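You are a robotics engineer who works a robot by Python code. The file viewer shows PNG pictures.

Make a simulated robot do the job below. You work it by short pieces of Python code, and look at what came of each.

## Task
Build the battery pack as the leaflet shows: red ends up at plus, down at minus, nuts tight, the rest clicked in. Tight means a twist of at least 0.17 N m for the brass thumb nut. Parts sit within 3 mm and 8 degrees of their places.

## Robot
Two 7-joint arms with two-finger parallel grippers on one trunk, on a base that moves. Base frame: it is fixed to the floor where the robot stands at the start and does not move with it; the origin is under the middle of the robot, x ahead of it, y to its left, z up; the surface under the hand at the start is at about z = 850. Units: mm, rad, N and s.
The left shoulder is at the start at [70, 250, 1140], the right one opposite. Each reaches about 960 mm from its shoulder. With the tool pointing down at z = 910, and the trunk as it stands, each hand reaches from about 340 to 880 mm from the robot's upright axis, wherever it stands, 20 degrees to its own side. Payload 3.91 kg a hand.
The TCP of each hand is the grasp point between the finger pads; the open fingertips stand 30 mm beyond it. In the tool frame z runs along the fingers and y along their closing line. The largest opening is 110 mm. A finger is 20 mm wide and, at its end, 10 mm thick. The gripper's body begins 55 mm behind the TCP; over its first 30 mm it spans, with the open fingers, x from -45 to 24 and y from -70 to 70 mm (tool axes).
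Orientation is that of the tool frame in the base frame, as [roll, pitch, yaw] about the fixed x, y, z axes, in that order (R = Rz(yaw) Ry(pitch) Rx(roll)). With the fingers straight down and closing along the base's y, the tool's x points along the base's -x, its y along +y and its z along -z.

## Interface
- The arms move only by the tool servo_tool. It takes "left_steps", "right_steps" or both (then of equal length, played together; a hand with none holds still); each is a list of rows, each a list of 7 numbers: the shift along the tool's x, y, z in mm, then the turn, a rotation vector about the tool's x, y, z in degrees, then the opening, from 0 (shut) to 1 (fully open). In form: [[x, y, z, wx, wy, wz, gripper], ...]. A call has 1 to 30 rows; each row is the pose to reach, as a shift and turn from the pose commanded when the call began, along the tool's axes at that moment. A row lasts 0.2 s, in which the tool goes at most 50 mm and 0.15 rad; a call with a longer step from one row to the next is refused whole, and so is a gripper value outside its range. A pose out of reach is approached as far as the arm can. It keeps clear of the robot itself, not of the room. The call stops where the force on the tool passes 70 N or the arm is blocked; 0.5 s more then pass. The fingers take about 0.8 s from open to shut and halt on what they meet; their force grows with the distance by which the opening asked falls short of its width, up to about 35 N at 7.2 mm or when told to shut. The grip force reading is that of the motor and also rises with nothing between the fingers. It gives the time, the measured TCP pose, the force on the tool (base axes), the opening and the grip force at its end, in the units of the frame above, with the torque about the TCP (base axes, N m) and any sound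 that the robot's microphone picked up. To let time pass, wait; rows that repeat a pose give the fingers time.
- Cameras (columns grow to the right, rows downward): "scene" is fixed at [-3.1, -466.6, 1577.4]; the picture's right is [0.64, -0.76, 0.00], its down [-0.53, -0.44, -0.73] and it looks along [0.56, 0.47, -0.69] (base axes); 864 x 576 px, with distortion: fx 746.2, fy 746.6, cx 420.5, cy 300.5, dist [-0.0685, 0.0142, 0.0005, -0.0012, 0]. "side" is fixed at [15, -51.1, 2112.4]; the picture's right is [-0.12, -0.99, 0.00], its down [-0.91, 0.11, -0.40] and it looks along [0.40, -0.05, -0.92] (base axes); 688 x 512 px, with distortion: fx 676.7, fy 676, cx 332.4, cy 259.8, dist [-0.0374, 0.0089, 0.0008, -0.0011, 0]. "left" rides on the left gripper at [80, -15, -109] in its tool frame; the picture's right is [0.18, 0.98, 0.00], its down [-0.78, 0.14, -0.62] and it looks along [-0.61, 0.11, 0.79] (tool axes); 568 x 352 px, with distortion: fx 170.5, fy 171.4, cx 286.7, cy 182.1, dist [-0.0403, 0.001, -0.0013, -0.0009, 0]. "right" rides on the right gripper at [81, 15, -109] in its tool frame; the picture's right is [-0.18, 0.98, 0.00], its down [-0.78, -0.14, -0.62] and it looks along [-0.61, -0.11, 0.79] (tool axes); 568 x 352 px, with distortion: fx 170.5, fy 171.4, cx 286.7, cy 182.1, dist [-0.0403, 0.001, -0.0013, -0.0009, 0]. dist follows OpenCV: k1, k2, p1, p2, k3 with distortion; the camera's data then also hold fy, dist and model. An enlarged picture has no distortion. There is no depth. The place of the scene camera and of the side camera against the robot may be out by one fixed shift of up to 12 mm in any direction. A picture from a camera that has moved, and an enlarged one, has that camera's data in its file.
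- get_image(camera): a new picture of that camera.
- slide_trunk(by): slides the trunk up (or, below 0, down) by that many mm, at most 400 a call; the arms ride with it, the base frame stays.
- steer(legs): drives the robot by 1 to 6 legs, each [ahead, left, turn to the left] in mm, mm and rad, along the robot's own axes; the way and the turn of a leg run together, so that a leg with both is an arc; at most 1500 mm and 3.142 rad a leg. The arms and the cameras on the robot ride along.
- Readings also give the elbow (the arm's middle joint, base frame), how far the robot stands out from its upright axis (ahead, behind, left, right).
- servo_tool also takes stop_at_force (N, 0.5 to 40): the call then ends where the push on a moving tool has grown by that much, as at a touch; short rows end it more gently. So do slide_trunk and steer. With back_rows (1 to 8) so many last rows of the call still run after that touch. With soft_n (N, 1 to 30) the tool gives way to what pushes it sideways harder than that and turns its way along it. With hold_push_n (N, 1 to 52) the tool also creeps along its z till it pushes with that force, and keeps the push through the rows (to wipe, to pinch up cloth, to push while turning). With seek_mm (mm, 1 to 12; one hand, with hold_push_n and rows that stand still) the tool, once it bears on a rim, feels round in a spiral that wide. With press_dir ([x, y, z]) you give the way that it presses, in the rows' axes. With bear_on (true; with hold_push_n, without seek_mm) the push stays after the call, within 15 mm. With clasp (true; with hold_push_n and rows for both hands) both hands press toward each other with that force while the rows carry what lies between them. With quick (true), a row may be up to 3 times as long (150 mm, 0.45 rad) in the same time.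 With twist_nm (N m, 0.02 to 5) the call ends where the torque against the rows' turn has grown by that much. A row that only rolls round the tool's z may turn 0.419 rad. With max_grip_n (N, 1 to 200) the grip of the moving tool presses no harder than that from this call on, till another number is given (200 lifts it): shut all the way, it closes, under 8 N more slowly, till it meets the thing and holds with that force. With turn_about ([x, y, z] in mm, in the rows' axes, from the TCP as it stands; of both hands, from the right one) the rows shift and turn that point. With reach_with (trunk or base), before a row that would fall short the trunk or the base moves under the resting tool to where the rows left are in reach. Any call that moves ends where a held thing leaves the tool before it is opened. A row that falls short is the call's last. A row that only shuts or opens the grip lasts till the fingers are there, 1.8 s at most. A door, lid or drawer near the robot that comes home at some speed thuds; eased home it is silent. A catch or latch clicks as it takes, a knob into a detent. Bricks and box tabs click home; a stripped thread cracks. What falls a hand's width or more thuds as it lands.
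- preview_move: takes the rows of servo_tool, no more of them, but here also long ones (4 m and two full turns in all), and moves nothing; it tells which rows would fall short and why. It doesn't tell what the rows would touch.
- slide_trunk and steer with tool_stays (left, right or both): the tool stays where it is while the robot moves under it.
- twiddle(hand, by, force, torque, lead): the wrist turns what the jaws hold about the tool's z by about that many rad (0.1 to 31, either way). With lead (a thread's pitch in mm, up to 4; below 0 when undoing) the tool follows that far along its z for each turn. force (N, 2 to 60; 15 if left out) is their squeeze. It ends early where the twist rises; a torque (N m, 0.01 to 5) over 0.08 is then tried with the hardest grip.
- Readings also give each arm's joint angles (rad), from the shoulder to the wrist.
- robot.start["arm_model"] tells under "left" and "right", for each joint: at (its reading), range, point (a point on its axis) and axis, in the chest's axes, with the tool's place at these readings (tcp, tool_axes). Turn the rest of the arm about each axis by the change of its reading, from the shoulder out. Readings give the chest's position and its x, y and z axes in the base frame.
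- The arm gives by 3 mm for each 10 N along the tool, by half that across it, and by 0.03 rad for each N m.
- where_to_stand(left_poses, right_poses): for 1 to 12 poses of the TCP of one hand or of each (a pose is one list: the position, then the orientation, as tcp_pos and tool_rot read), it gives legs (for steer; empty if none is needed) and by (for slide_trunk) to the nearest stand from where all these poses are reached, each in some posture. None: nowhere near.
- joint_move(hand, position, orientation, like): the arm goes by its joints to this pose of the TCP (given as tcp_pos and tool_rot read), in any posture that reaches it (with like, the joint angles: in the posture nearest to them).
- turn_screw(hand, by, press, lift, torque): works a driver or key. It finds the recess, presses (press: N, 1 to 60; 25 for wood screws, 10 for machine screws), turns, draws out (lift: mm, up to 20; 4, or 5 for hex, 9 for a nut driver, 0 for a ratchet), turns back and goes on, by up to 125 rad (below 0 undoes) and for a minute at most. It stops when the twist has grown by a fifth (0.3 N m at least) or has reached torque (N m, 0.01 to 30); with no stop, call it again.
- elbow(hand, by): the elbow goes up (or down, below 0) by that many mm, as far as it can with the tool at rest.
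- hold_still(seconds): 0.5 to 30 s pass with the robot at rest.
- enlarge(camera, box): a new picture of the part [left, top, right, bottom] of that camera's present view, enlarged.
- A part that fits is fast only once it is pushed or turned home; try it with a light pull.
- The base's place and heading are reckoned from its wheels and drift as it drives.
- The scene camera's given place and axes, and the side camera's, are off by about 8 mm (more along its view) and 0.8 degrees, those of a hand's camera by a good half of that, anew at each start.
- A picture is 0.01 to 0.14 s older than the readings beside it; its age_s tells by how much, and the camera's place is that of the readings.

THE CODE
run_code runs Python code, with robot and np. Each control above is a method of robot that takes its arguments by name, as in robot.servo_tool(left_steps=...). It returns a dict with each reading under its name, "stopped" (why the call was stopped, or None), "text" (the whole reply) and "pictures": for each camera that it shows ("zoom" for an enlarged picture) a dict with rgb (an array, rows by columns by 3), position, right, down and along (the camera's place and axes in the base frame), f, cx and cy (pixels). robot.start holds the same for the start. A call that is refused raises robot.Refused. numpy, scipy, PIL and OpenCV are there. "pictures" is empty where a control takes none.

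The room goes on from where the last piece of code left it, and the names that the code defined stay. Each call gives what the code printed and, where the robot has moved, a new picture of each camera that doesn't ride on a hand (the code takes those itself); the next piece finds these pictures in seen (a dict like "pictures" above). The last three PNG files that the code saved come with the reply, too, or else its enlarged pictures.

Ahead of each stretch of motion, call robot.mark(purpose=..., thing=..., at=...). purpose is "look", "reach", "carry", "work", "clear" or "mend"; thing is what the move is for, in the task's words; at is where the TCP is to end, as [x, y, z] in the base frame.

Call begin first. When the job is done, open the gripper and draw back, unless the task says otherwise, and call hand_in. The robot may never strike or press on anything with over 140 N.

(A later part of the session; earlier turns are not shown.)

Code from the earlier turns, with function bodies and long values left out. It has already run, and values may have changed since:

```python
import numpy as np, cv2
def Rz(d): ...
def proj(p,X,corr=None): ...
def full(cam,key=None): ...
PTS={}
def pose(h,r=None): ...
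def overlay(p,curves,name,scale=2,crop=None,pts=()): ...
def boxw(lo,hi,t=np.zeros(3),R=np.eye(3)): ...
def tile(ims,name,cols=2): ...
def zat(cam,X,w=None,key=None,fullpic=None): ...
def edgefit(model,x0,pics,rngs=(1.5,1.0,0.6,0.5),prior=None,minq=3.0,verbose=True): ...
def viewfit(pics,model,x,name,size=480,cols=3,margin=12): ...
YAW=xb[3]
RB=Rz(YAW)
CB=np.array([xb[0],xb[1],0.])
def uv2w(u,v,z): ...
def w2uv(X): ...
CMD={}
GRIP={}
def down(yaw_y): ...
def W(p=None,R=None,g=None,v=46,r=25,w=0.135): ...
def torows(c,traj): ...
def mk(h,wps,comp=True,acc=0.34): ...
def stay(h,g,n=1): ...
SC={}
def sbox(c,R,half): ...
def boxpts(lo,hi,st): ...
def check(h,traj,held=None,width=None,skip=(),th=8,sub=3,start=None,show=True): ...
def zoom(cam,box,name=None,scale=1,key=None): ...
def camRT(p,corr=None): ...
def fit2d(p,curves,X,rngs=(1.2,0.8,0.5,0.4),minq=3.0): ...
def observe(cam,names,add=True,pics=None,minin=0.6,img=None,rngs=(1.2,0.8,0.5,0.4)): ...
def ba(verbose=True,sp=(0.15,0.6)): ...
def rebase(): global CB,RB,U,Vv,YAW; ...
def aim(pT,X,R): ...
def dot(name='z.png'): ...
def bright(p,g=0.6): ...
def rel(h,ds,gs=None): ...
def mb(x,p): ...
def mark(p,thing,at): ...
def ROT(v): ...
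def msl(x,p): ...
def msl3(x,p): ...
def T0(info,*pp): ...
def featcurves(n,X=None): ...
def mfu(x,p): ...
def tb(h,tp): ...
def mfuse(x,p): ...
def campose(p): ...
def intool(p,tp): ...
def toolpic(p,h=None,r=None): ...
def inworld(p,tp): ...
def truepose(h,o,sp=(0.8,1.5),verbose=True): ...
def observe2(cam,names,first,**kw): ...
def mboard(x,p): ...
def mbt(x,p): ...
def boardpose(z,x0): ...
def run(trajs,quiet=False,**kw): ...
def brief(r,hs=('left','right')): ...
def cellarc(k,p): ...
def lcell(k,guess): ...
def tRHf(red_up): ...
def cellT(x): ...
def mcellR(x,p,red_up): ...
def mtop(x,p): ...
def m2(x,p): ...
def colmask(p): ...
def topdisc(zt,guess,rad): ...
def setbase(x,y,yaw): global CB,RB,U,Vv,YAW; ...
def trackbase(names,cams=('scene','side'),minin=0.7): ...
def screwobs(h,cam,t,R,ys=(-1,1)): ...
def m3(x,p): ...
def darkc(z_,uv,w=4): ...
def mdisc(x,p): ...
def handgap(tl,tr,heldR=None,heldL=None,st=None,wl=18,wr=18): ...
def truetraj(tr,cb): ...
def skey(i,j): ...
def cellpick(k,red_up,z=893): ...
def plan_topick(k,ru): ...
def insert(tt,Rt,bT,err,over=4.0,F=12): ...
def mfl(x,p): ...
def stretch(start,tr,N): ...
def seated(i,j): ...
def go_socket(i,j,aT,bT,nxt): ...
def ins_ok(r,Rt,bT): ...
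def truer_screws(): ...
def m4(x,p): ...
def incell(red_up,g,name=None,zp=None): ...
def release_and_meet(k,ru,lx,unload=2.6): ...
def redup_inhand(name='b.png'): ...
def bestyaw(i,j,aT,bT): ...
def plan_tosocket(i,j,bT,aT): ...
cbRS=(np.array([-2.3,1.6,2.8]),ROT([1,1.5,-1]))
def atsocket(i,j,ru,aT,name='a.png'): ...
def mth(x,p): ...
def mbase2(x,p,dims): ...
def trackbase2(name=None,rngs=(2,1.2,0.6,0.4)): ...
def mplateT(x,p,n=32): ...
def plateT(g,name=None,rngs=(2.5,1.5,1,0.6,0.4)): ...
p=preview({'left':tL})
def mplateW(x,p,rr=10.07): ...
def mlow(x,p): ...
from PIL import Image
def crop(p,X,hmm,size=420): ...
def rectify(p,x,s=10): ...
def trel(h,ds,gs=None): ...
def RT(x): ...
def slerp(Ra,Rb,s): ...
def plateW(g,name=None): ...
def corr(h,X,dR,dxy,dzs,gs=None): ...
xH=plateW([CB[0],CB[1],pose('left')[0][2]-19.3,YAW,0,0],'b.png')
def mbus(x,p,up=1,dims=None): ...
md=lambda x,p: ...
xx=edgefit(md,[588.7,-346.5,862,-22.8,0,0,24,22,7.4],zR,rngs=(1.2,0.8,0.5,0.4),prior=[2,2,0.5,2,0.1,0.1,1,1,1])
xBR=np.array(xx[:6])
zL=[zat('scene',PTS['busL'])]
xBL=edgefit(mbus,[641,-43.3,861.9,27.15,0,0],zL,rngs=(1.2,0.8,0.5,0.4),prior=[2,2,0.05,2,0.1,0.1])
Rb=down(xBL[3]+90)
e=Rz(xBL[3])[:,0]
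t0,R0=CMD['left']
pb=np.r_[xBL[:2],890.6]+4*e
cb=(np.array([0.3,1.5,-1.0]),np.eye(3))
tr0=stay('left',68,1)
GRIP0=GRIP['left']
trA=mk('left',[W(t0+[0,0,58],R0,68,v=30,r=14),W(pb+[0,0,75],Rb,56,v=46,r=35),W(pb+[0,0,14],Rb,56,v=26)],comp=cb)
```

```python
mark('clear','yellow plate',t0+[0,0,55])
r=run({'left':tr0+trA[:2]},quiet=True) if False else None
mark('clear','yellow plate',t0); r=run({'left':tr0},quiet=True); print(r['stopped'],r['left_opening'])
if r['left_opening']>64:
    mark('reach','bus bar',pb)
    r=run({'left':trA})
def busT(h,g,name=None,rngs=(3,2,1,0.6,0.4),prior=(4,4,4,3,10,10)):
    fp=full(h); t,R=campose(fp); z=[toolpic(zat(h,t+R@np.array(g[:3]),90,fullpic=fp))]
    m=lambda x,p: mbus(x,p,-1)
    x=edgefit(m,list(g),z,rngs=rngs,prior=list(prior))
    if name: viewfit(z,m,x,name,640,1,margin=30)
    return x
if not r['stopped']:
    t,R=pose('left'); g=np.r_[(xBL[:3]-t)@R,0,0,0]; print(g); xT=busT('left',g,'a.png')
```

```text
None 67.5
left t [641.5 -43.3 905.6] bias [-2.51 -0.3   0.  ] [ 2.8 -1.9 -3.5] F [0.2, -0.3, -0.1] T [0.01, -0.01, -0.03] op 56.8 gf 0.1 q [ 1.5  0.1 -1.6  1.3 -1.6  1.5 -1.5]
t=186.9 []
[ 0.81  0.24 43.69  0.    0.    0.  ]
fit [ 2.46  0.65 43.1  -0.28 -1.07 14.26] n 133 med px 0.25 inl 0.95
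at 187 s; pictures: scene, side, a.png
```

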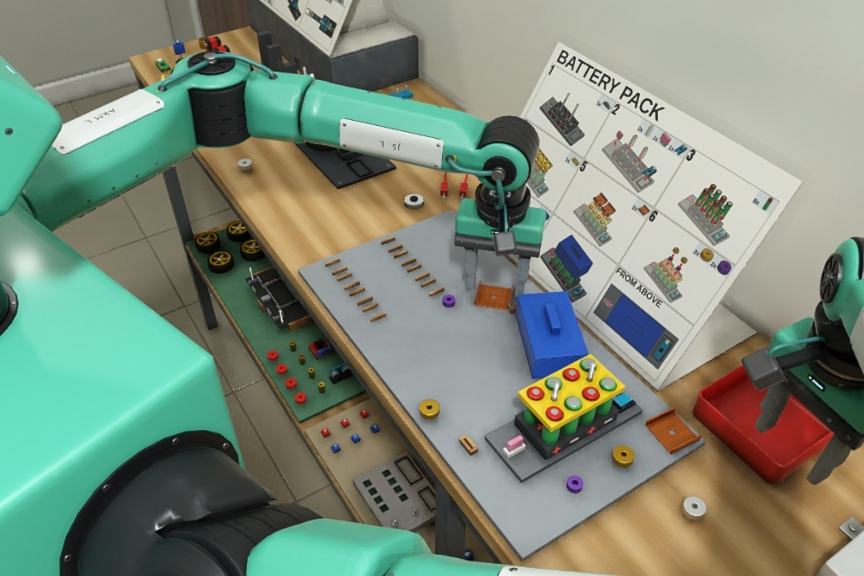

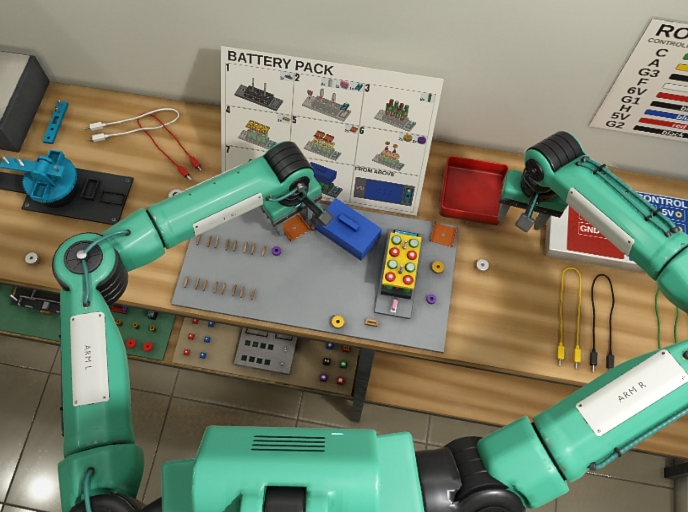

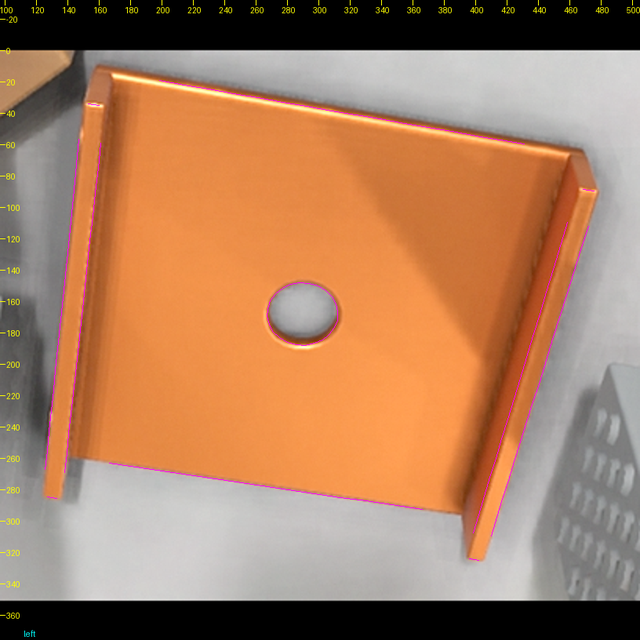

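```python
r=run({'left':trel('left',[[-0.8,0.5,5],[-1.0,0.6,11],[-1.0,0.6,14.0],[-1.0,0.6,14.0]],[56,56,56,0])},max_grip_n=15)
if not r['stopped']:
    xT=busT('left',[3.5,0,29,0,0,14],'a.png')
    print(trackbase2('b.png')); print(CB,YAW)
```

```text
left t [645.4 -41.1 890.7] bias [ 0.78  0.91 -0.9 ] [ 4.1  2.1 -3.5] F [-0.7, -0.9, 0.5] T [-0.02, -0.03, -0.04] op 47.9 gf 10.2 q [ 1.5  0.1 -1.7  1.3 -1.6  1.5 -1.5]
t=188.5 []
fit [ 4.61  0.02 28.99 -0.18  0.71 15.64] n 132 med px 0.23 inl 0.95
fit [ 514.42 -241.67  -17.86] n 242 med px 0.27 inl 1.0
base moved [ 0.07 -0.05  0.  ]
None
[ 514.42 -241.67    0.  ] -17.85989797945982
at 189 s; pictures: scene, side, a.png, b.png
```

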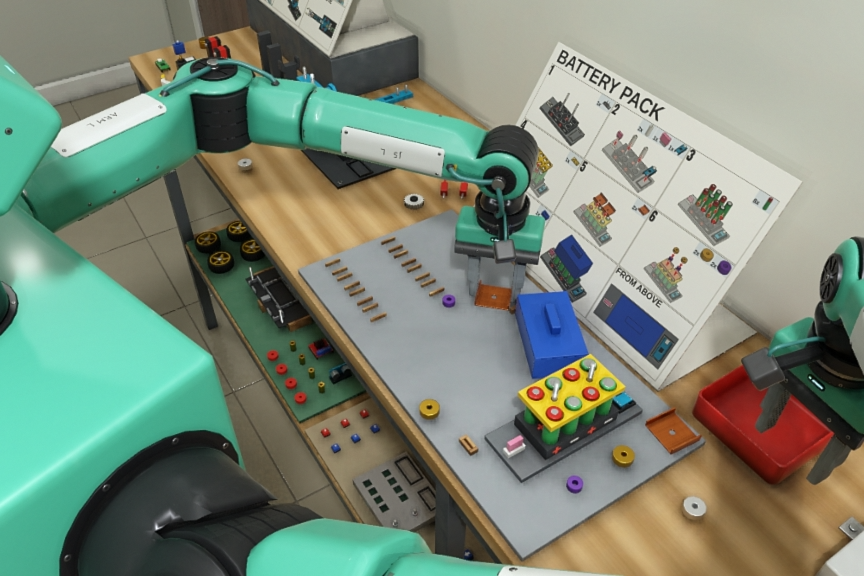

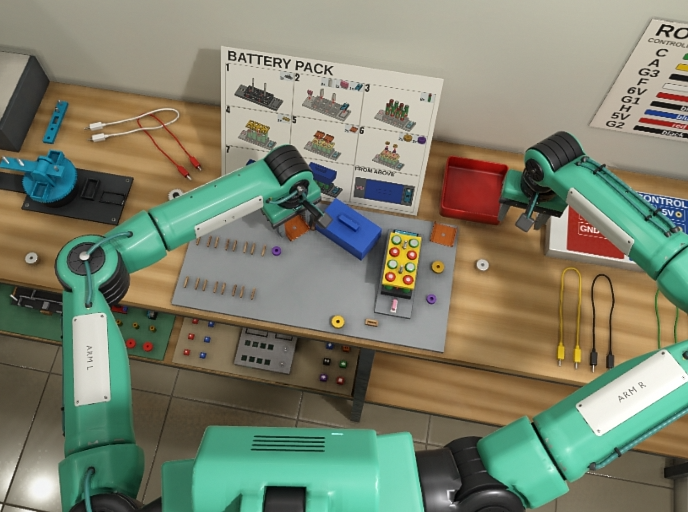

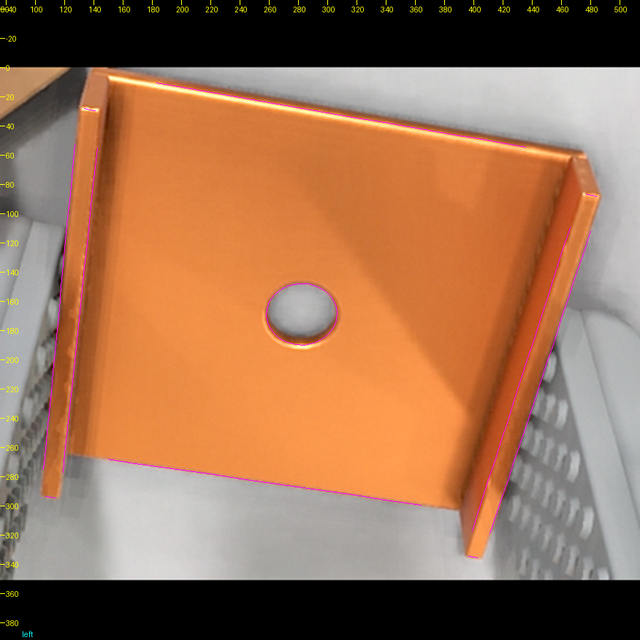

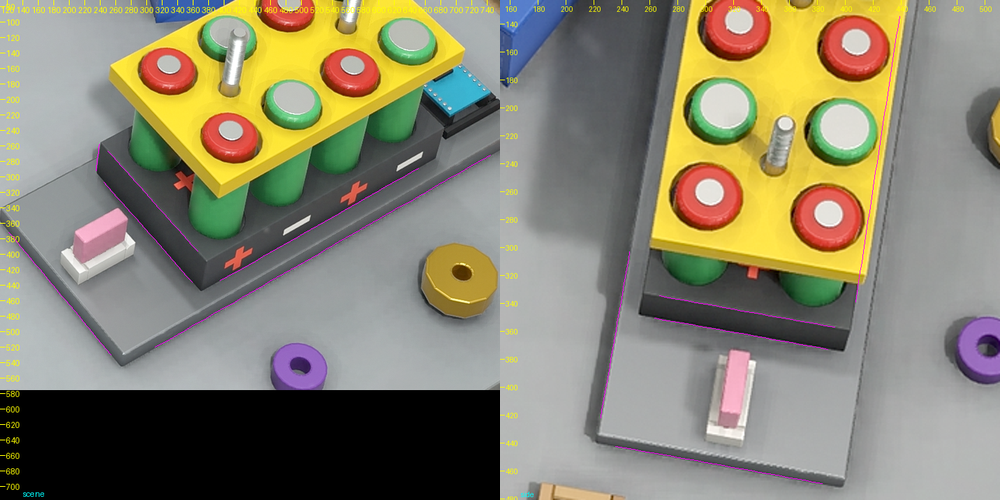

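```python
a=zoom('scene',[565,180,635,255]); b=zoom('scene',[630,232,740,315]); c=zoom('side',[295,125,345,160]); d=zoom('side',[360,128,428,172])
tile([Image.fromarray(bright(q,0.8)['rgb']) for q in(a,b,c,d)],'a.png',2)
SC.pop('busL',None)
RpT=Rz(xT[3]); Rh=down(YAW+90)@RpT.T
ph=aim(xT[:3],uv2w(-26.03,0,963.4),Rh); print(ph,PTS['stud1'],uv2w(-26.03,0,957.8),PTS['stud2'],uv2w(26.03,0,957.8))
t0,R0=CMD['left']
held=boxpts([-22,-24,-8],[22,24,1.6],3)@RpT.T+xT[:3]
trL=mk('left',[W(t0+[0,0,70],R0,None,v=26,r=25),W(np.r_[t0[:2]*0.55+ph[:2]*0.45,1008],slerp(R0,Rh,0.5),None,v=40,r=40),W(ph+[0,0,15],Rh,None,v=40,r=12),W(ph,Rh,None,v=14)],comp=(np.array([0,0.2,-1.0]),ROT([5,-4,-2])))
print(len(trL)); check('left',trL,held=held,width=48)
```

```text
[ 494.03 -235.13  992.39] [ 489.65 -233.68  957.8 ] [ 489.65 -233.68  957.8 ] [ 539.2  -249.65  957.8 ] [ 539.2  -249.65  957.8 ]
12
clear left 12 rows: [((3.0, 0), ('held', 'wood')), ((3.6, 0), ('held', 'mat')), ((4.1, 0), ('fing', 'mat')), ((4.9, 11), ('held', 'stud1')), ((7.2, 0), ('fing', 'wood'))]
at 189 s; pictures: a.png
```

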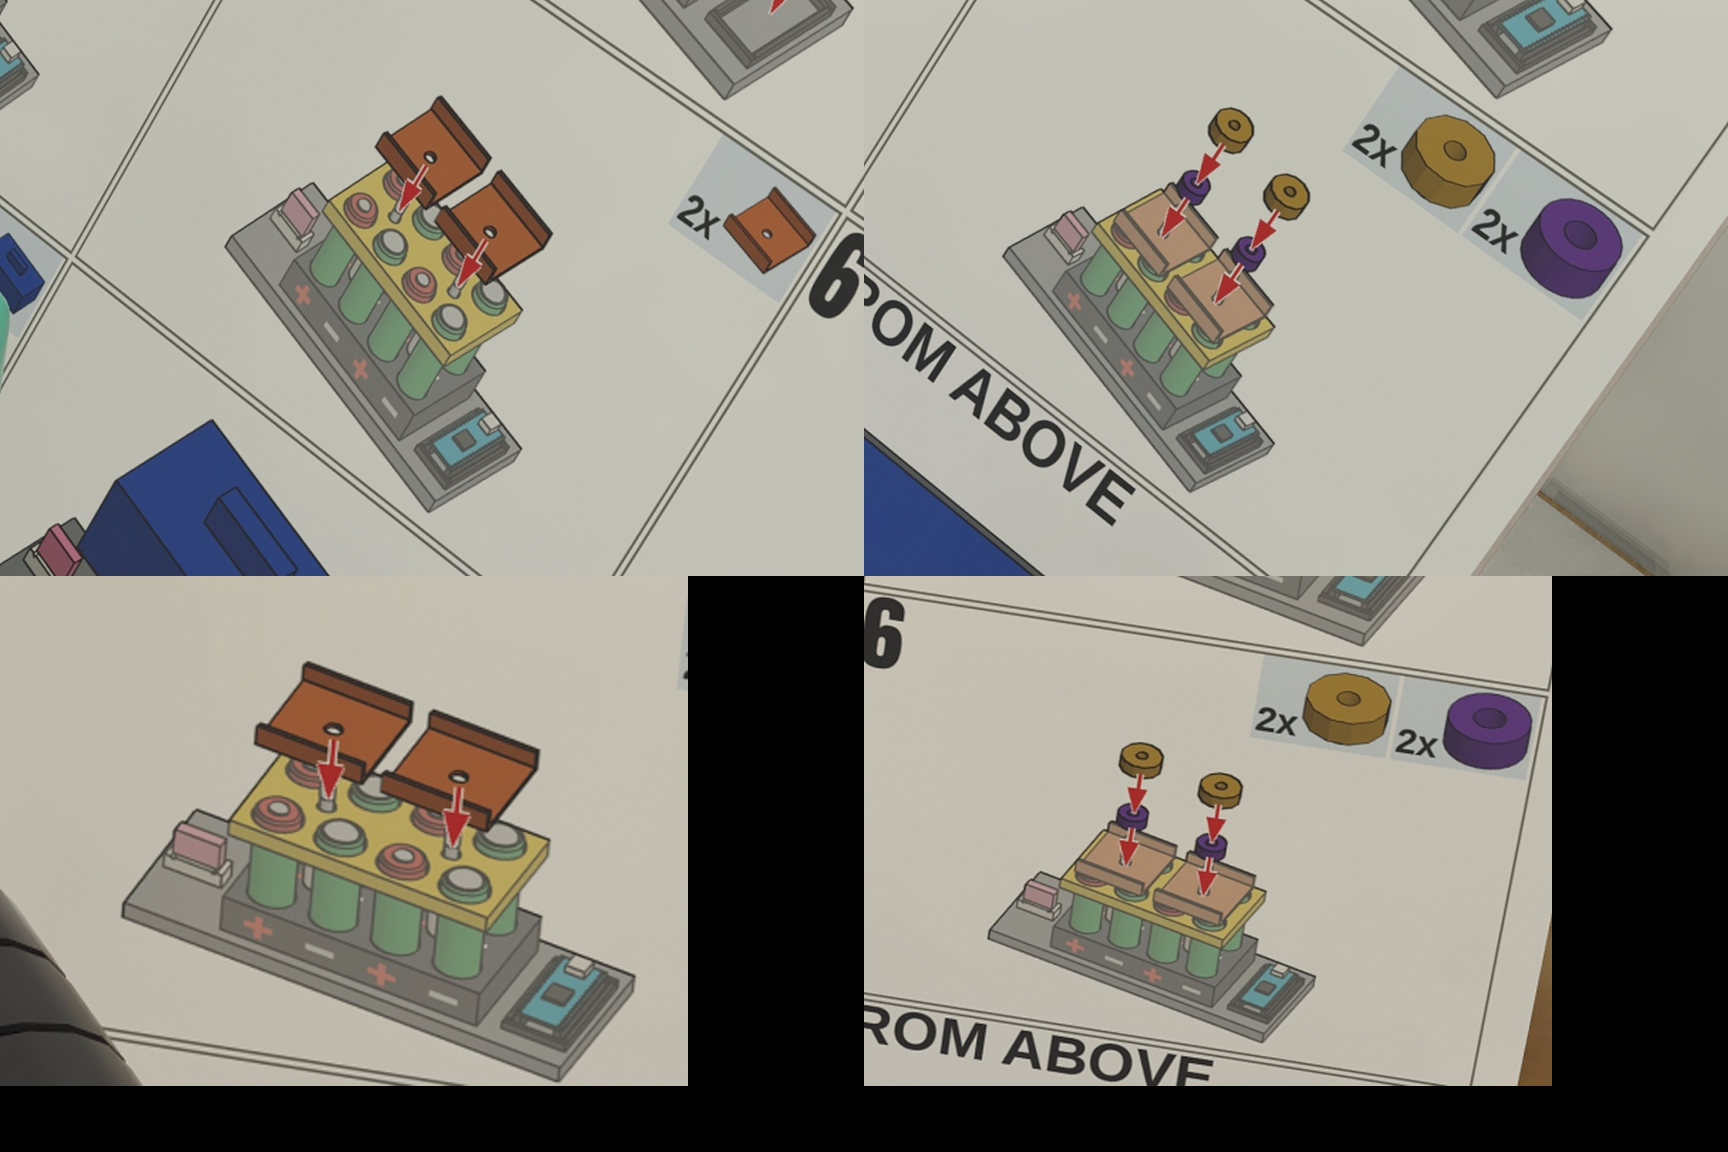

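```python
mark('carry','bus bar',ph-[0,0,29])
r=run({'left':trL})
def busW(g,name=None,cams=('scene','side')):
    zs=[zat(c,np.array(g[:3])-[0,0,3]) for c in cams]
    x=edgefit(mbus,list(g),zs,rngs=(2.5,1.5,1,0.6,0.4),prior=[3,3,3,2,15,15])
    if name: viewfit(zs,mbus,x,name,640,2,margin=60)
    print('uv',w2uv(x[:3]),'dyaw %.2f'%(x[3]-YAW)); return x
if not r['stopped']:
    xT2=busT('left',xT,'a.png')
    xH=busW(np.r_[uv2w(-26.03,0,963.4),YAW,0,0],'b.png')
```

```text
left t [ 494.8 -238.1  992.4] bias [ 0.77 -2.77 -0.99] [-1.6 -2.9 -1.7] F [-0.1, -0.9, -1.3] T [-0.02, -0.02, -0.03] op 47.3 gf 12.5 q [ 1.7 -0.2 -1.5  1.3 -1.5  1.6 -1.9]
t=191.4 []
fit [  3.99   0.21  32.36  -0.15   0.97 -48.4 ] n 132 med px 0.44 inl 0.87
fit [ 489.57 -235.18  962.31  -18.67  -61.38  -61.6 ] n 143 med px 0.64 inl 0.86
uv [-25.65  -1.45 962.31] dyaw -0.81
at 191 s; pictures: scene, side, a.png, b.png
```

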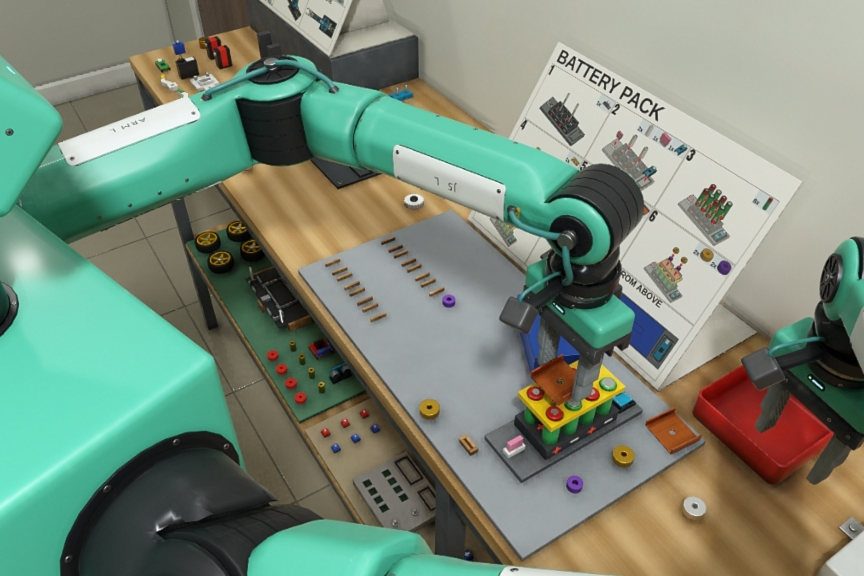

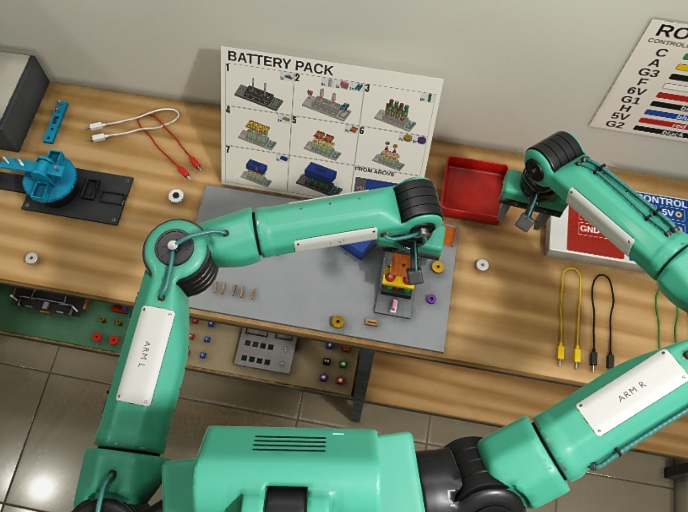

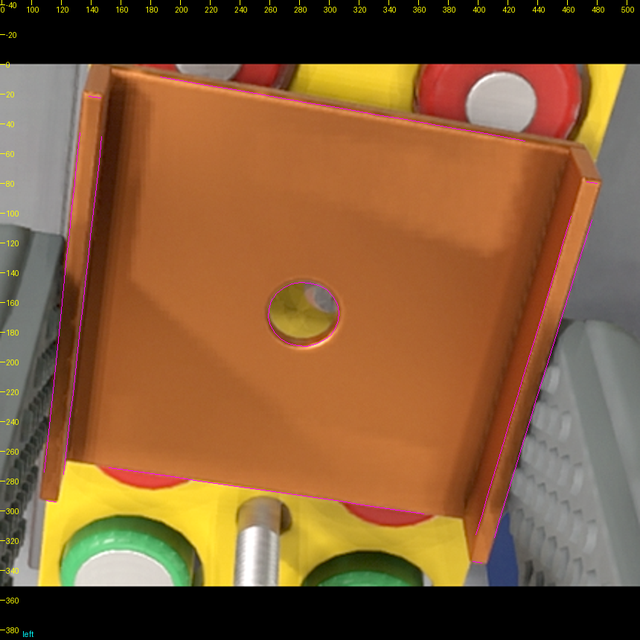

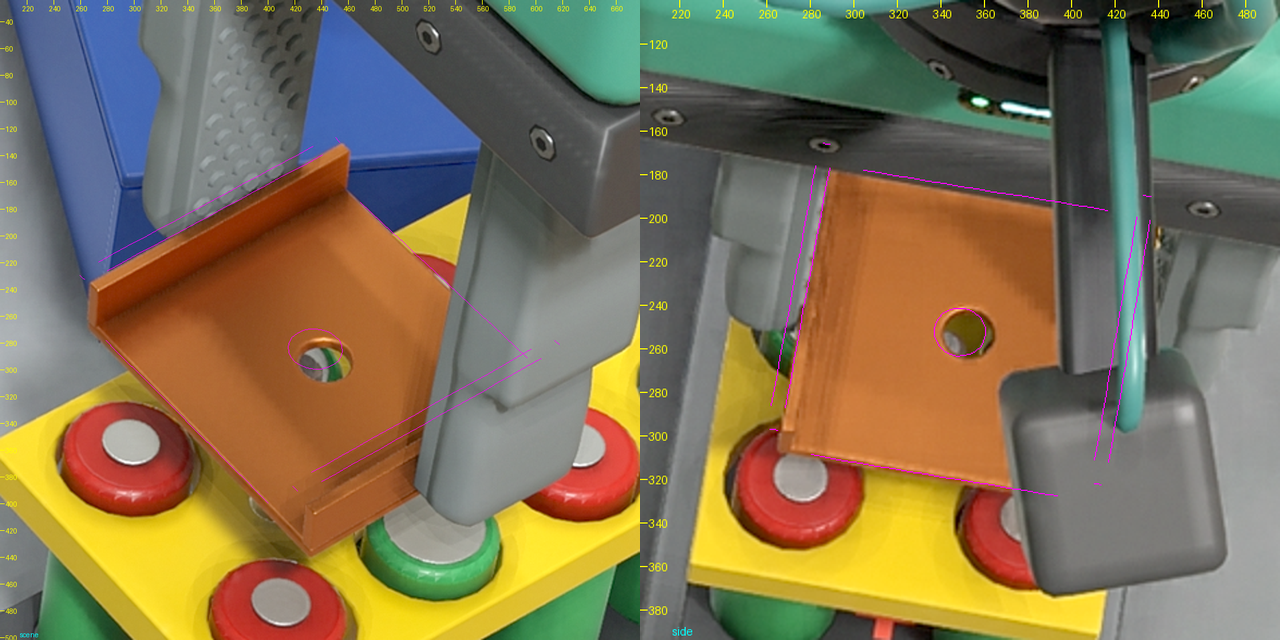

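```python
xT2=busT('left',[4,0.2,32.4,-0.15,1,-55],'a.png',rngs=(1,0.6,0.4,0.3),prior=(4,4,4,3,60,60))
t,R=pose('left'); g=np.r_[t+R@xT2[:3],YAW,0,-60]; print(g)
zs=[zat(c,np.array(g[:3])-[0,0,3]) for c in('scene','side')]
xH=edgefit(mbus,list(g),zs,rngs=(2,1.5,1,0.6,0.4),prior=[3,3,3,2,40,40]); viewfit(zs,mbus,xH,'b.png',640,2,margin=60); print(w2uv(xH[:3]),xH[3]-YAW)
```

```text
fit [  4.02   0.2   32.3   -0.13   1.6  -47.05] n 125 med px 0.38 inl 0.88
[ 491.   -236.88  960.1   -17.86    0.    -60.  ]
fit [ 490.05 -236.67  960.63  -17.62   -6.82  -53.32] n 198 med px 0.29 inl 0.92
[-24.73  -2.71 960.63] 0.23967071691802033
at 191 s; pictures: a.png, b.png
```

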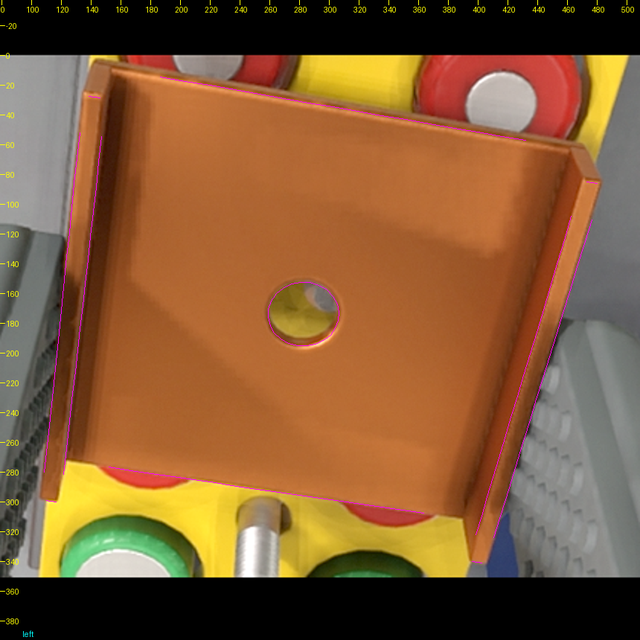

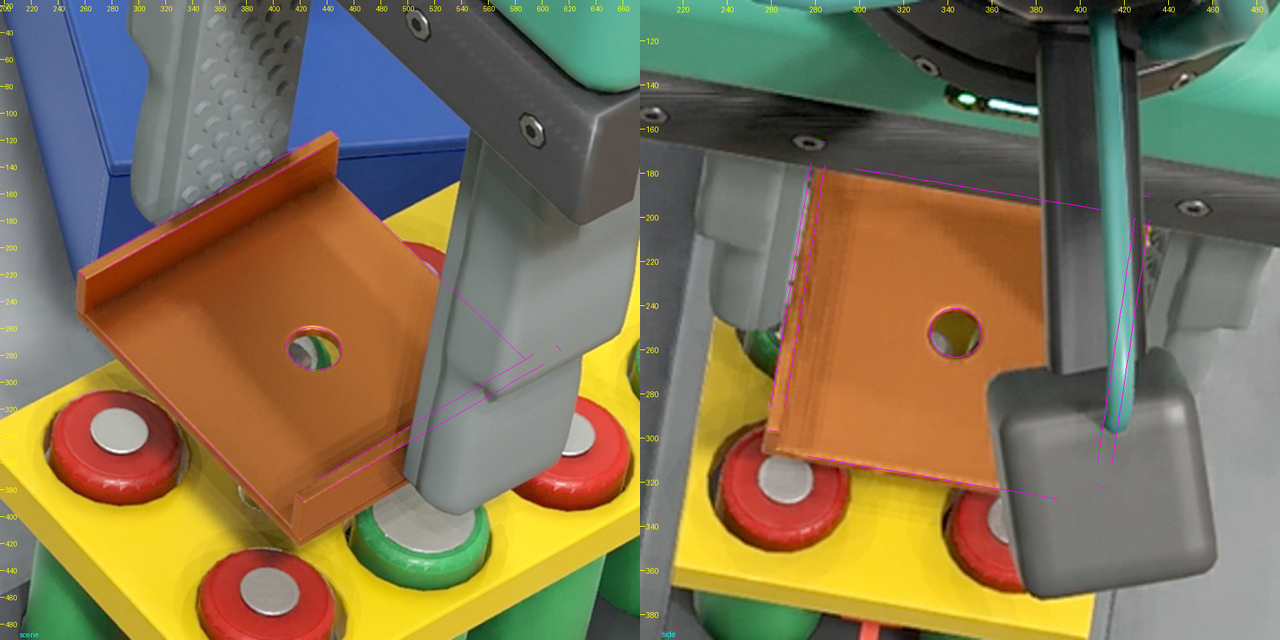

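```python
dxy=(uv2w(-26.03,0,0)-xH[:3])[:2]*1.08; print(dxy)
r=run({'left':corr('left',xH[:3],Rz(-0.2),dxy,[0,-1,-4,-9,-14,-19,-23,-25.5,-27.5])},stop_at_force=2.5)
t,R=pose('left'); g=np.r_[t+R@xT2[:3],YAW,0,-30]; print(g)
xT3=busT('left',xT2,'a.png',rngs=(2.5,1.5,1,0.6,0.4,0.3),prior=(4,4,4,3,60,60))
zs=[zat(c,np.array(g[:3])-[0,0,3]) for c in('scene','side')]
xH=edgefit(mbus,list(g),zs,rngs=(2,1.5,1,0.6,0.4),prior=[3,3,3,2,40,40]); viewfit(zs,mbus,xH,'b.png',640,2,margin=60); print(w2uv(xH[:3]),xH[3]-YAW)
```

```text
[-0.43  3.22]
left t [ 494.  -232.5  992. ] bias [ 0.4  -0.38 -0.9 ] [-1.9 -3.9  1.8] F [-0.2, -0.7, 0.3] T [-0.04, -0.04, 0.0] op 47.3 gf 12.5 q [ 1.7 -0.2 -1.5  1.3 -1.5  1.6 -1.9]
t=192.6 ["stopped in row 4 (left hand): the force on the tool changed by as much as was asked; the commanded pose now lies on the row's line, as far along as the tool got"]
[ 490.24 -231.29  959.7   -17.86    0.    -30.  ]
fit [  4.12   0.13  32.11  -0.45  -6.84 -43.48] n 125 med px 0.47 inl 0.94
fit [ 489.43 -231.44  959.96  -17.6    -7.47  -53.82] n 194 med px 0.37 inl 0.93
[-26.92   2.07 959.96] 0.2561553563453387
at 193 s; pictures: scene, side, a.png, b.png
```

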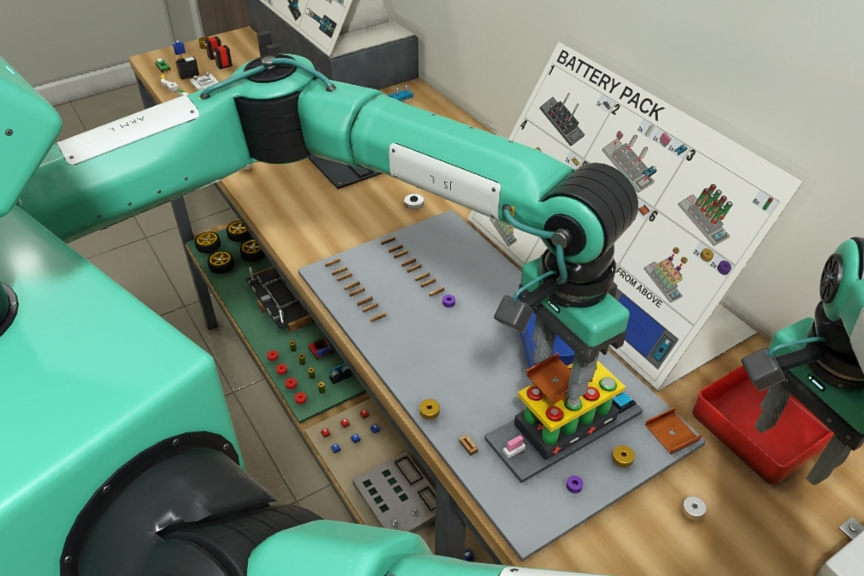

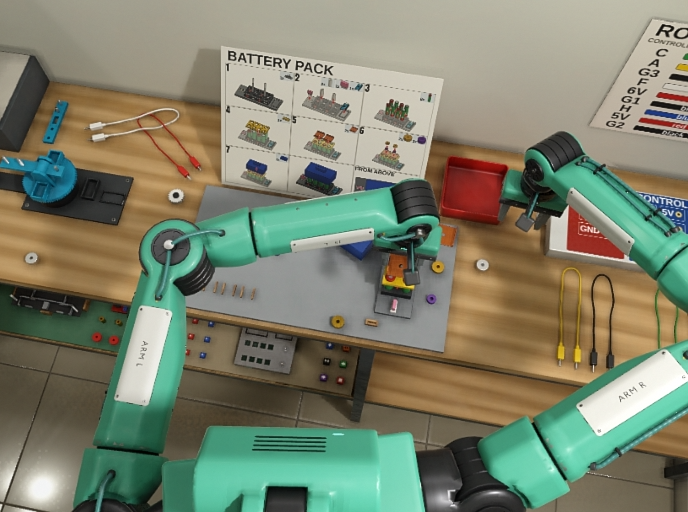

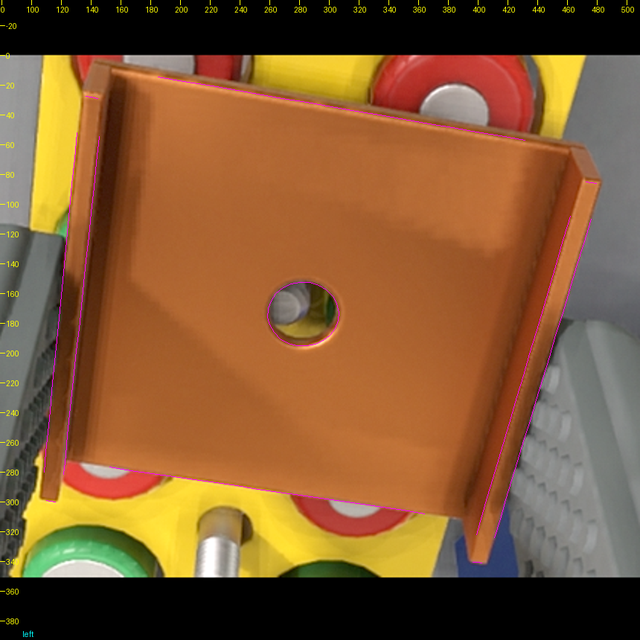

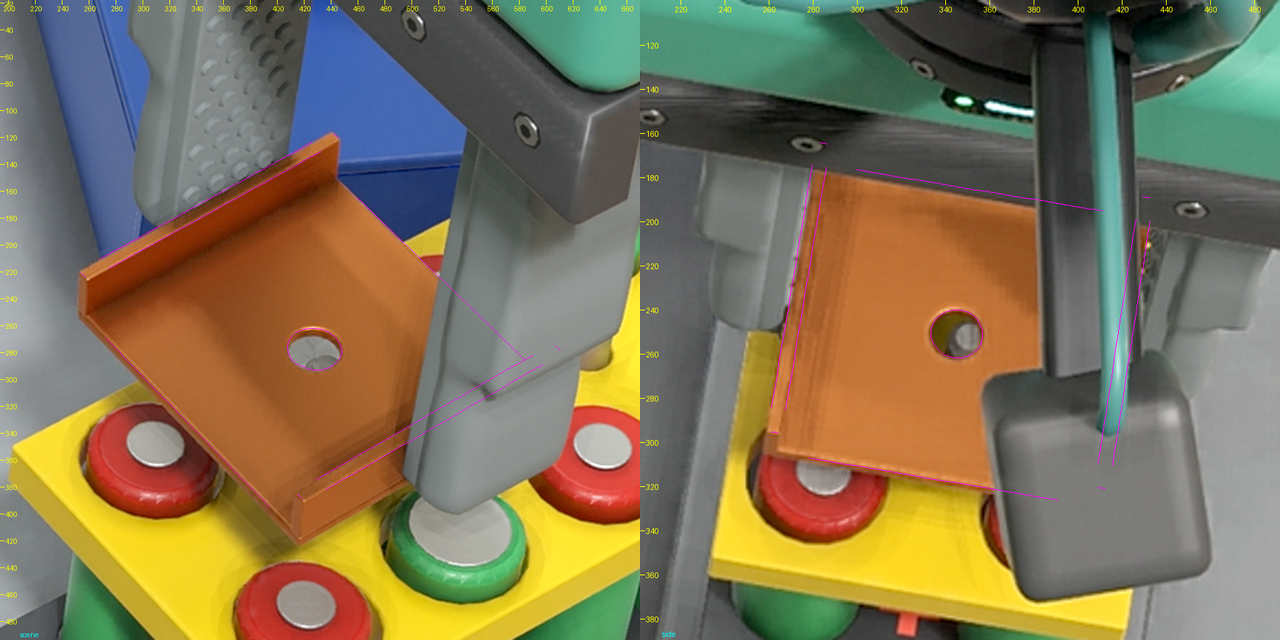

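```python
dxy=(uv2w(-26.03,0,0)-xH[:3])[:2]*0.9; print(dxy)
r=run({'left':corr('left',xH[:3],Rz(-0.2),dxy,[0,-0.7,-3,-8,-13,-18,-22,-25,-27])},stop_at_force=2.5)
def busnow(h,x,cams=('scene','side')):
    xt=busT(h,x,'a.png',rngs=(2.5,1.5,1,0.6,0.4,0.3),prior=(4,4,4,3,60,60))
    t,R=pose(h); g=np.r_[t+R@xt[:3],YAW,0,xt[5]]
    zs=[zat(c,np.array(g[:3])-[0,0,3]) for c in cams]
    xh=edgefit(mbus,list(g),zs,rngs=(2,1.5,1,0.6,0.4),prior=[3,3,3,2,40,40]); viewfit(zs,mbus,xh,'b.png',640,2,margin=60); print(w2uv(xh[:3]),xh[3]-YAW)
    return xt,xh
xT3,xH=busnow('left',xT3)
```

```text
[ 0.19 -2.02]
left t [ 493.3 -233.4  970.8] bias [-0.5   0.75 -1.29] [-3.8 -0.1 -1.7] F [0.8, -1.4, -1.3] T [-0.08, -0.04, 0.0] op 47.3 gf 13.0 q [ 1.6 -0.2 -1.6  1.3 -1.5  1.6 -1.9]
t=194.8 ["stopped in row 8 (left hand): the force on the tool changed by as much as was asked; the commanded pose now lies on the row's line, as far along as the tool got"]
fit [  3.95   0.18  32.37  -0.03   4.95 -50.25] n 119 med px 0.31 inl 0.9
fit [ 489.04 -232.48  938.47  -18.96   -6.17  -84.24] n 186 med px 0.55 inl 0.85
[-26.98   0.96 938.47] -1.0981664811798701
at 195 s; pictures: scene, side, a.png, b.png
```

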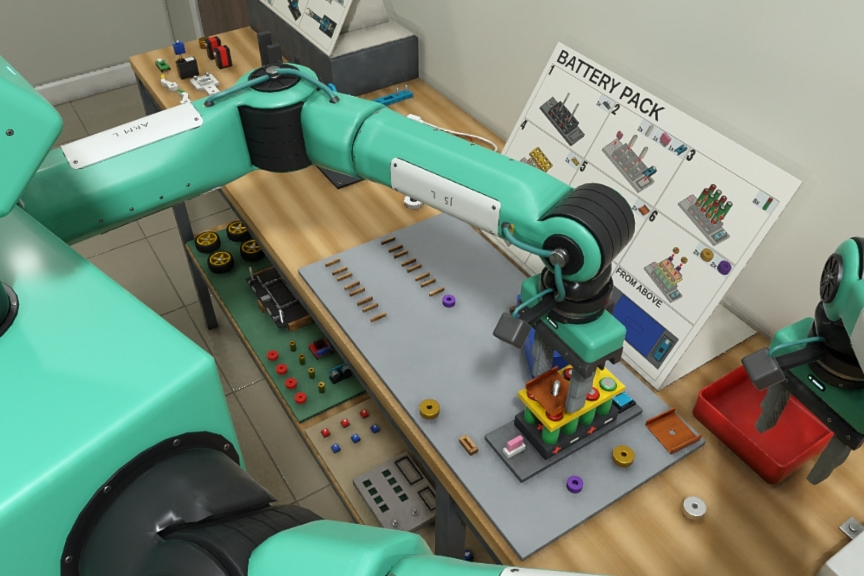

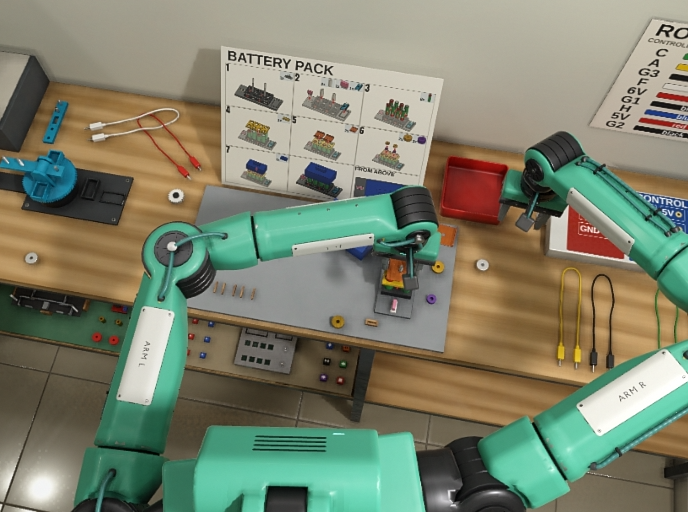

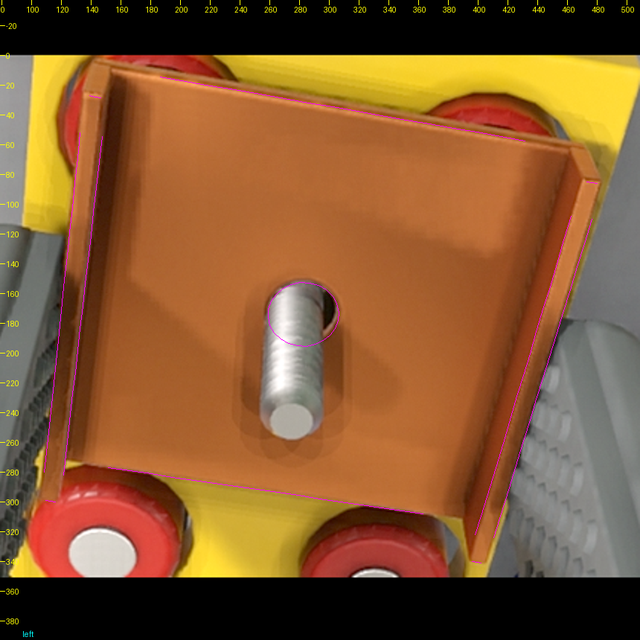

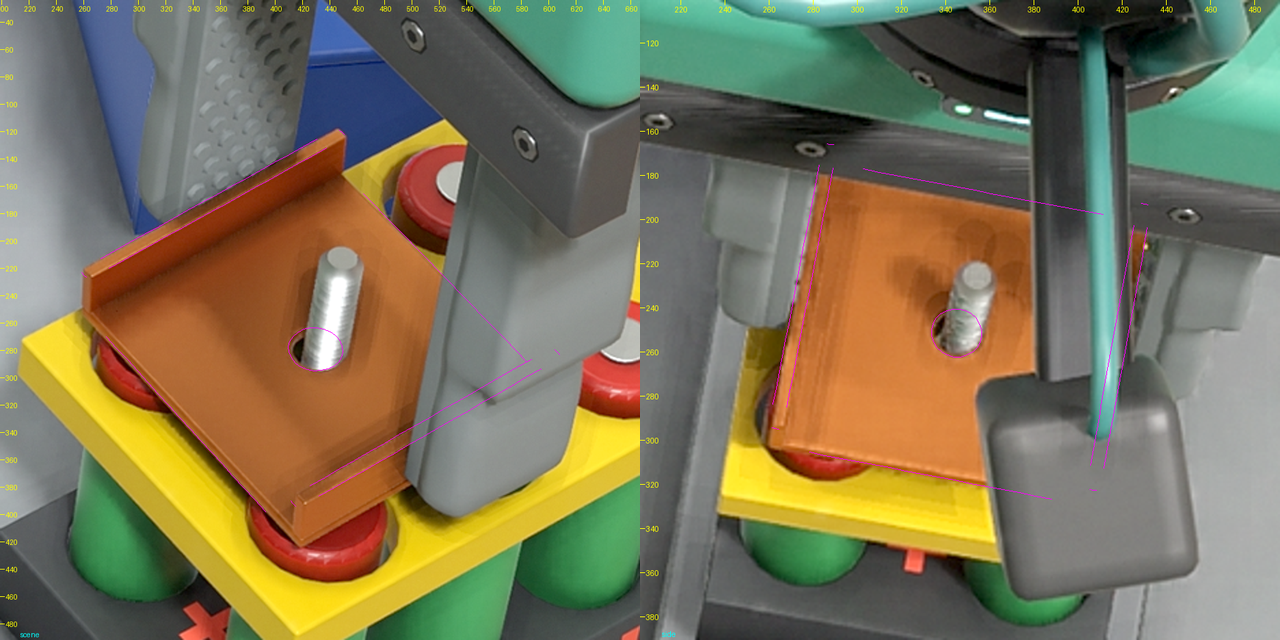

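```python
r=run({'left':corr('left',xH[:3],Rz(0),np.array([0.4,-0.7]),[-1.5,-3.2,-4.6])},stop_at_force=4)
xT3,xH=busnow('left',xT3)
```

```text
left t [ 492.1 -234.4  967.7] bias [-2.1   0.45  0.21] [-2.9 -0.4 -1.7] F [-0.4, 0.5, -0.1] T [-0.01, 0.0, -0.02] op 47.3 gf 12.7 q [ 1.6 -0.2 -1.6  1.3 -1.5  1.6 -1.9]
t=195.7 []
fit [  3.97   0.18  32.38   0.01   8.49 -54.52] n 123 med px 0.42 inl 0.83
fit [ 487.95 -232.52  936.47  -18.46   -7.75  -67.66] n 168 med px 0.38 inl 0.88
[-28.     0.59 936.47] -0.6043096913042056
at 196 s; pictures: scene, side, a.png, b.png
```

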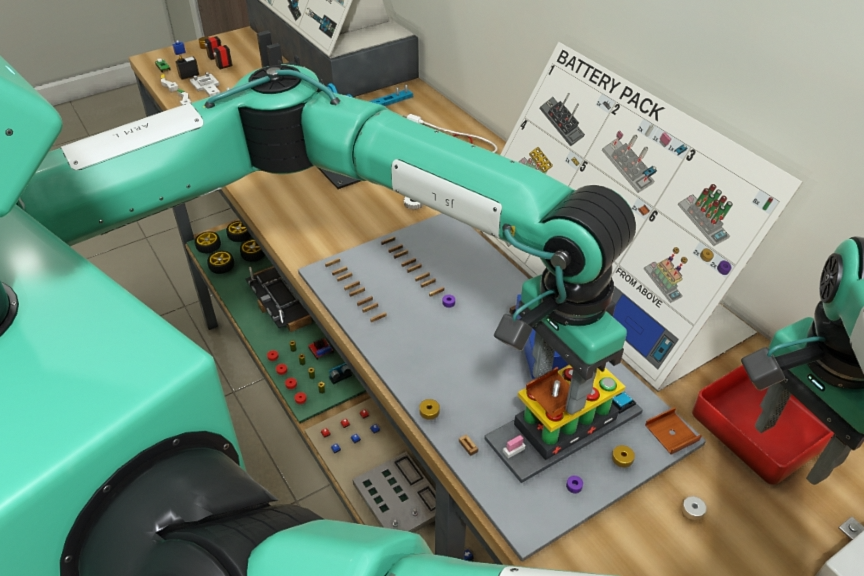

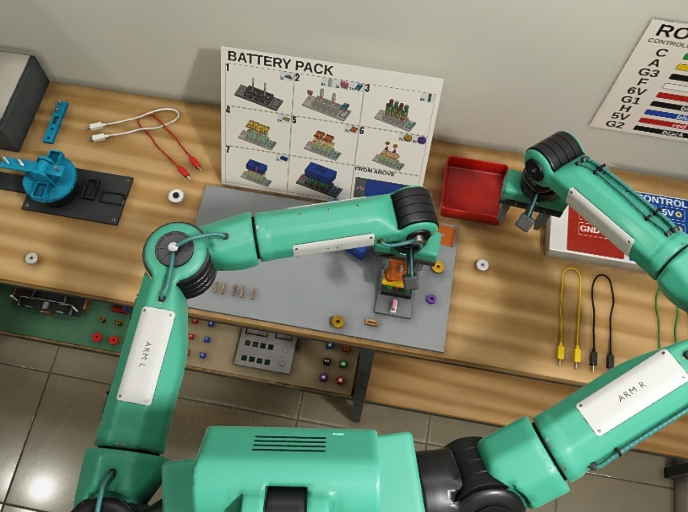

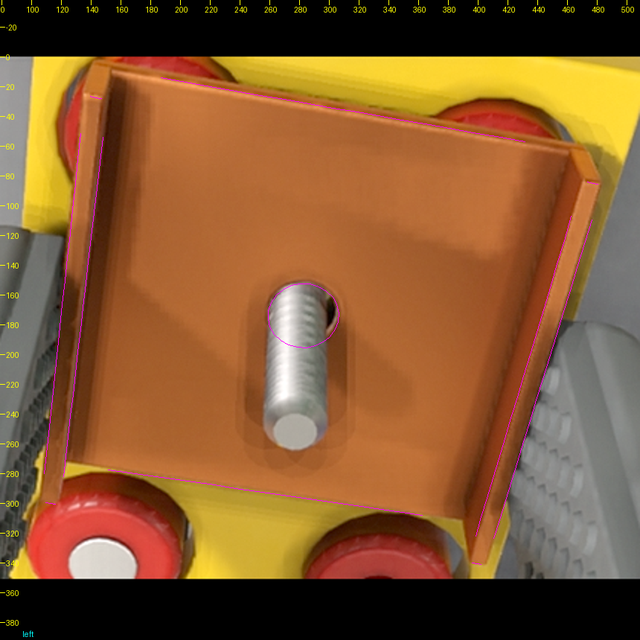

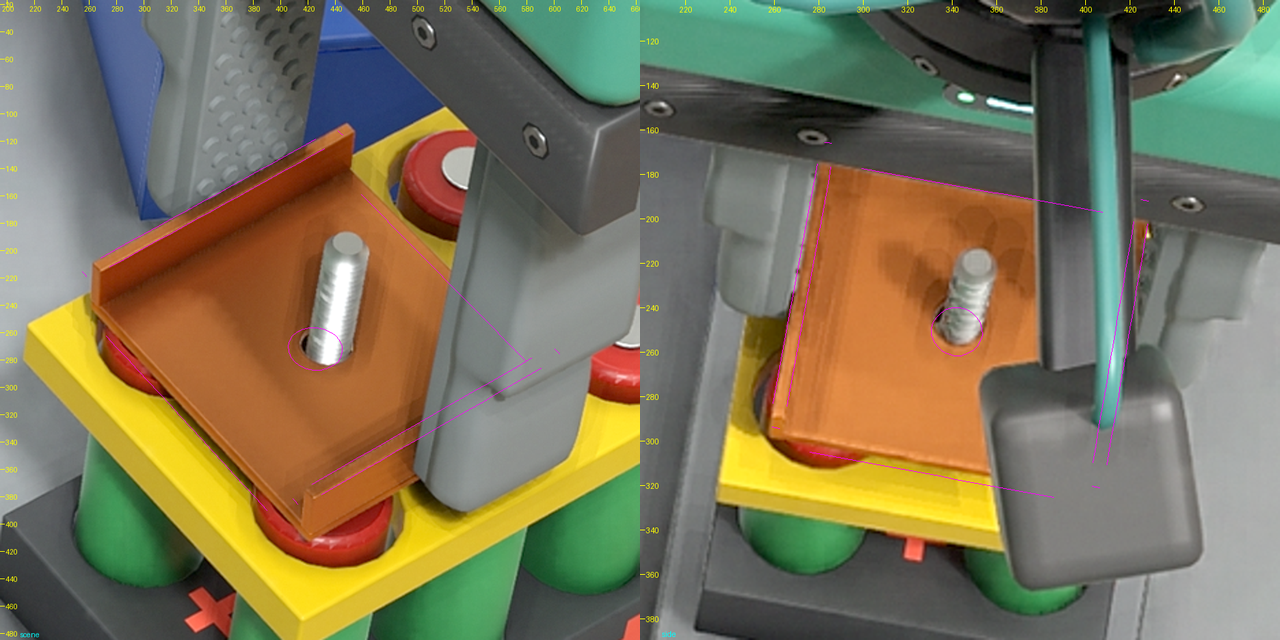

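```python
SC['busL']=sbox(uv2w(-26,0,937.6),RB,[22,24,4.8])
t0,R0=CMD['left']; psL=np.r_[PTS['spL'][:2],890.6]; RsL=down(YAW+180); print(PTS['spL'],PTS['spR'],PTS['nutL'],PTS['nutR'],cbRS)
G0=GRIP['left']; GRIP['left']=57
trA=mk('left',[W(t0+[0,0,38],R0,57,v=26,r=12),W(psL+[-10,-30,95],slerp(R0,RsL,0.85),34,v=46,r=40),W(psL+[0,0,35],RsL,28,v=34,r=15),W(psL+[0,0,12],RsL,28,v=20)],comp=(np.array([0,1.0,-0.7]),ROT([2,-1,-3])))
GRIP['left']=G0
check('left',trA,start=(t0,R0,57))
pbR=np.r_[xBR[:2],890.4]; RbR=down(xBR[3]+90); tR,RR=CMD['right']
trB=mk('right',[W(pbR+[0,-6,60],RbR,58,v=34,r=30),W(pbR+[0,0,14],RbR,58,v=22)],comp=(np.array([-2,2.5,3.2]),ROT([3,-1,3])))
nw=len(trA)-len(trB); print(len(trA),len(trB))
trB=[(tR,RR,GRIP['right'])]*nw+trB
check('right',trB); print(handgap(trA,trB))
print(robot.preview_move(left_steps=torows(CMD['left'],trA),right_steps=torows(CMD['right'],trB))['text']); dot()
```

```text
[591.71  -1.85 867.57] [ 450.66 -295.33  867.67] [ 424.65 -106.22  873.68] [ 514.4  -319.5   873.62] (array([-2.3,  1.6,  2.8]), array([[ 1.,  0.,  0.],
       [-0.,  1., -0.],
       [-0.,  0.,  1.]]))
clear left 17 rows: [((4.4, 0), ('fing', 'busL')), ((7.0, 0), ('fing', 'c_k1l')), ((7.1, 16), ('fing', 'spL')), ((7.4, 0), ('fing', 'c_k1r'))]
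17 8
clear right 17 rows: [((3.8, 16), ('fing', 'busR')), ((4.3, 15), ('fing', 'tray')), ((6.2, 16), ('fing', 'plate'))]
hand gap [95, 97, 95, 110, 126, 144, 150, 150, 150, 150, 150, 150, 150, 150, 150, 150, 150, 150]
95.43350572379842
every row is in reach
at 196 s; pictures: scene, side, z.png
```

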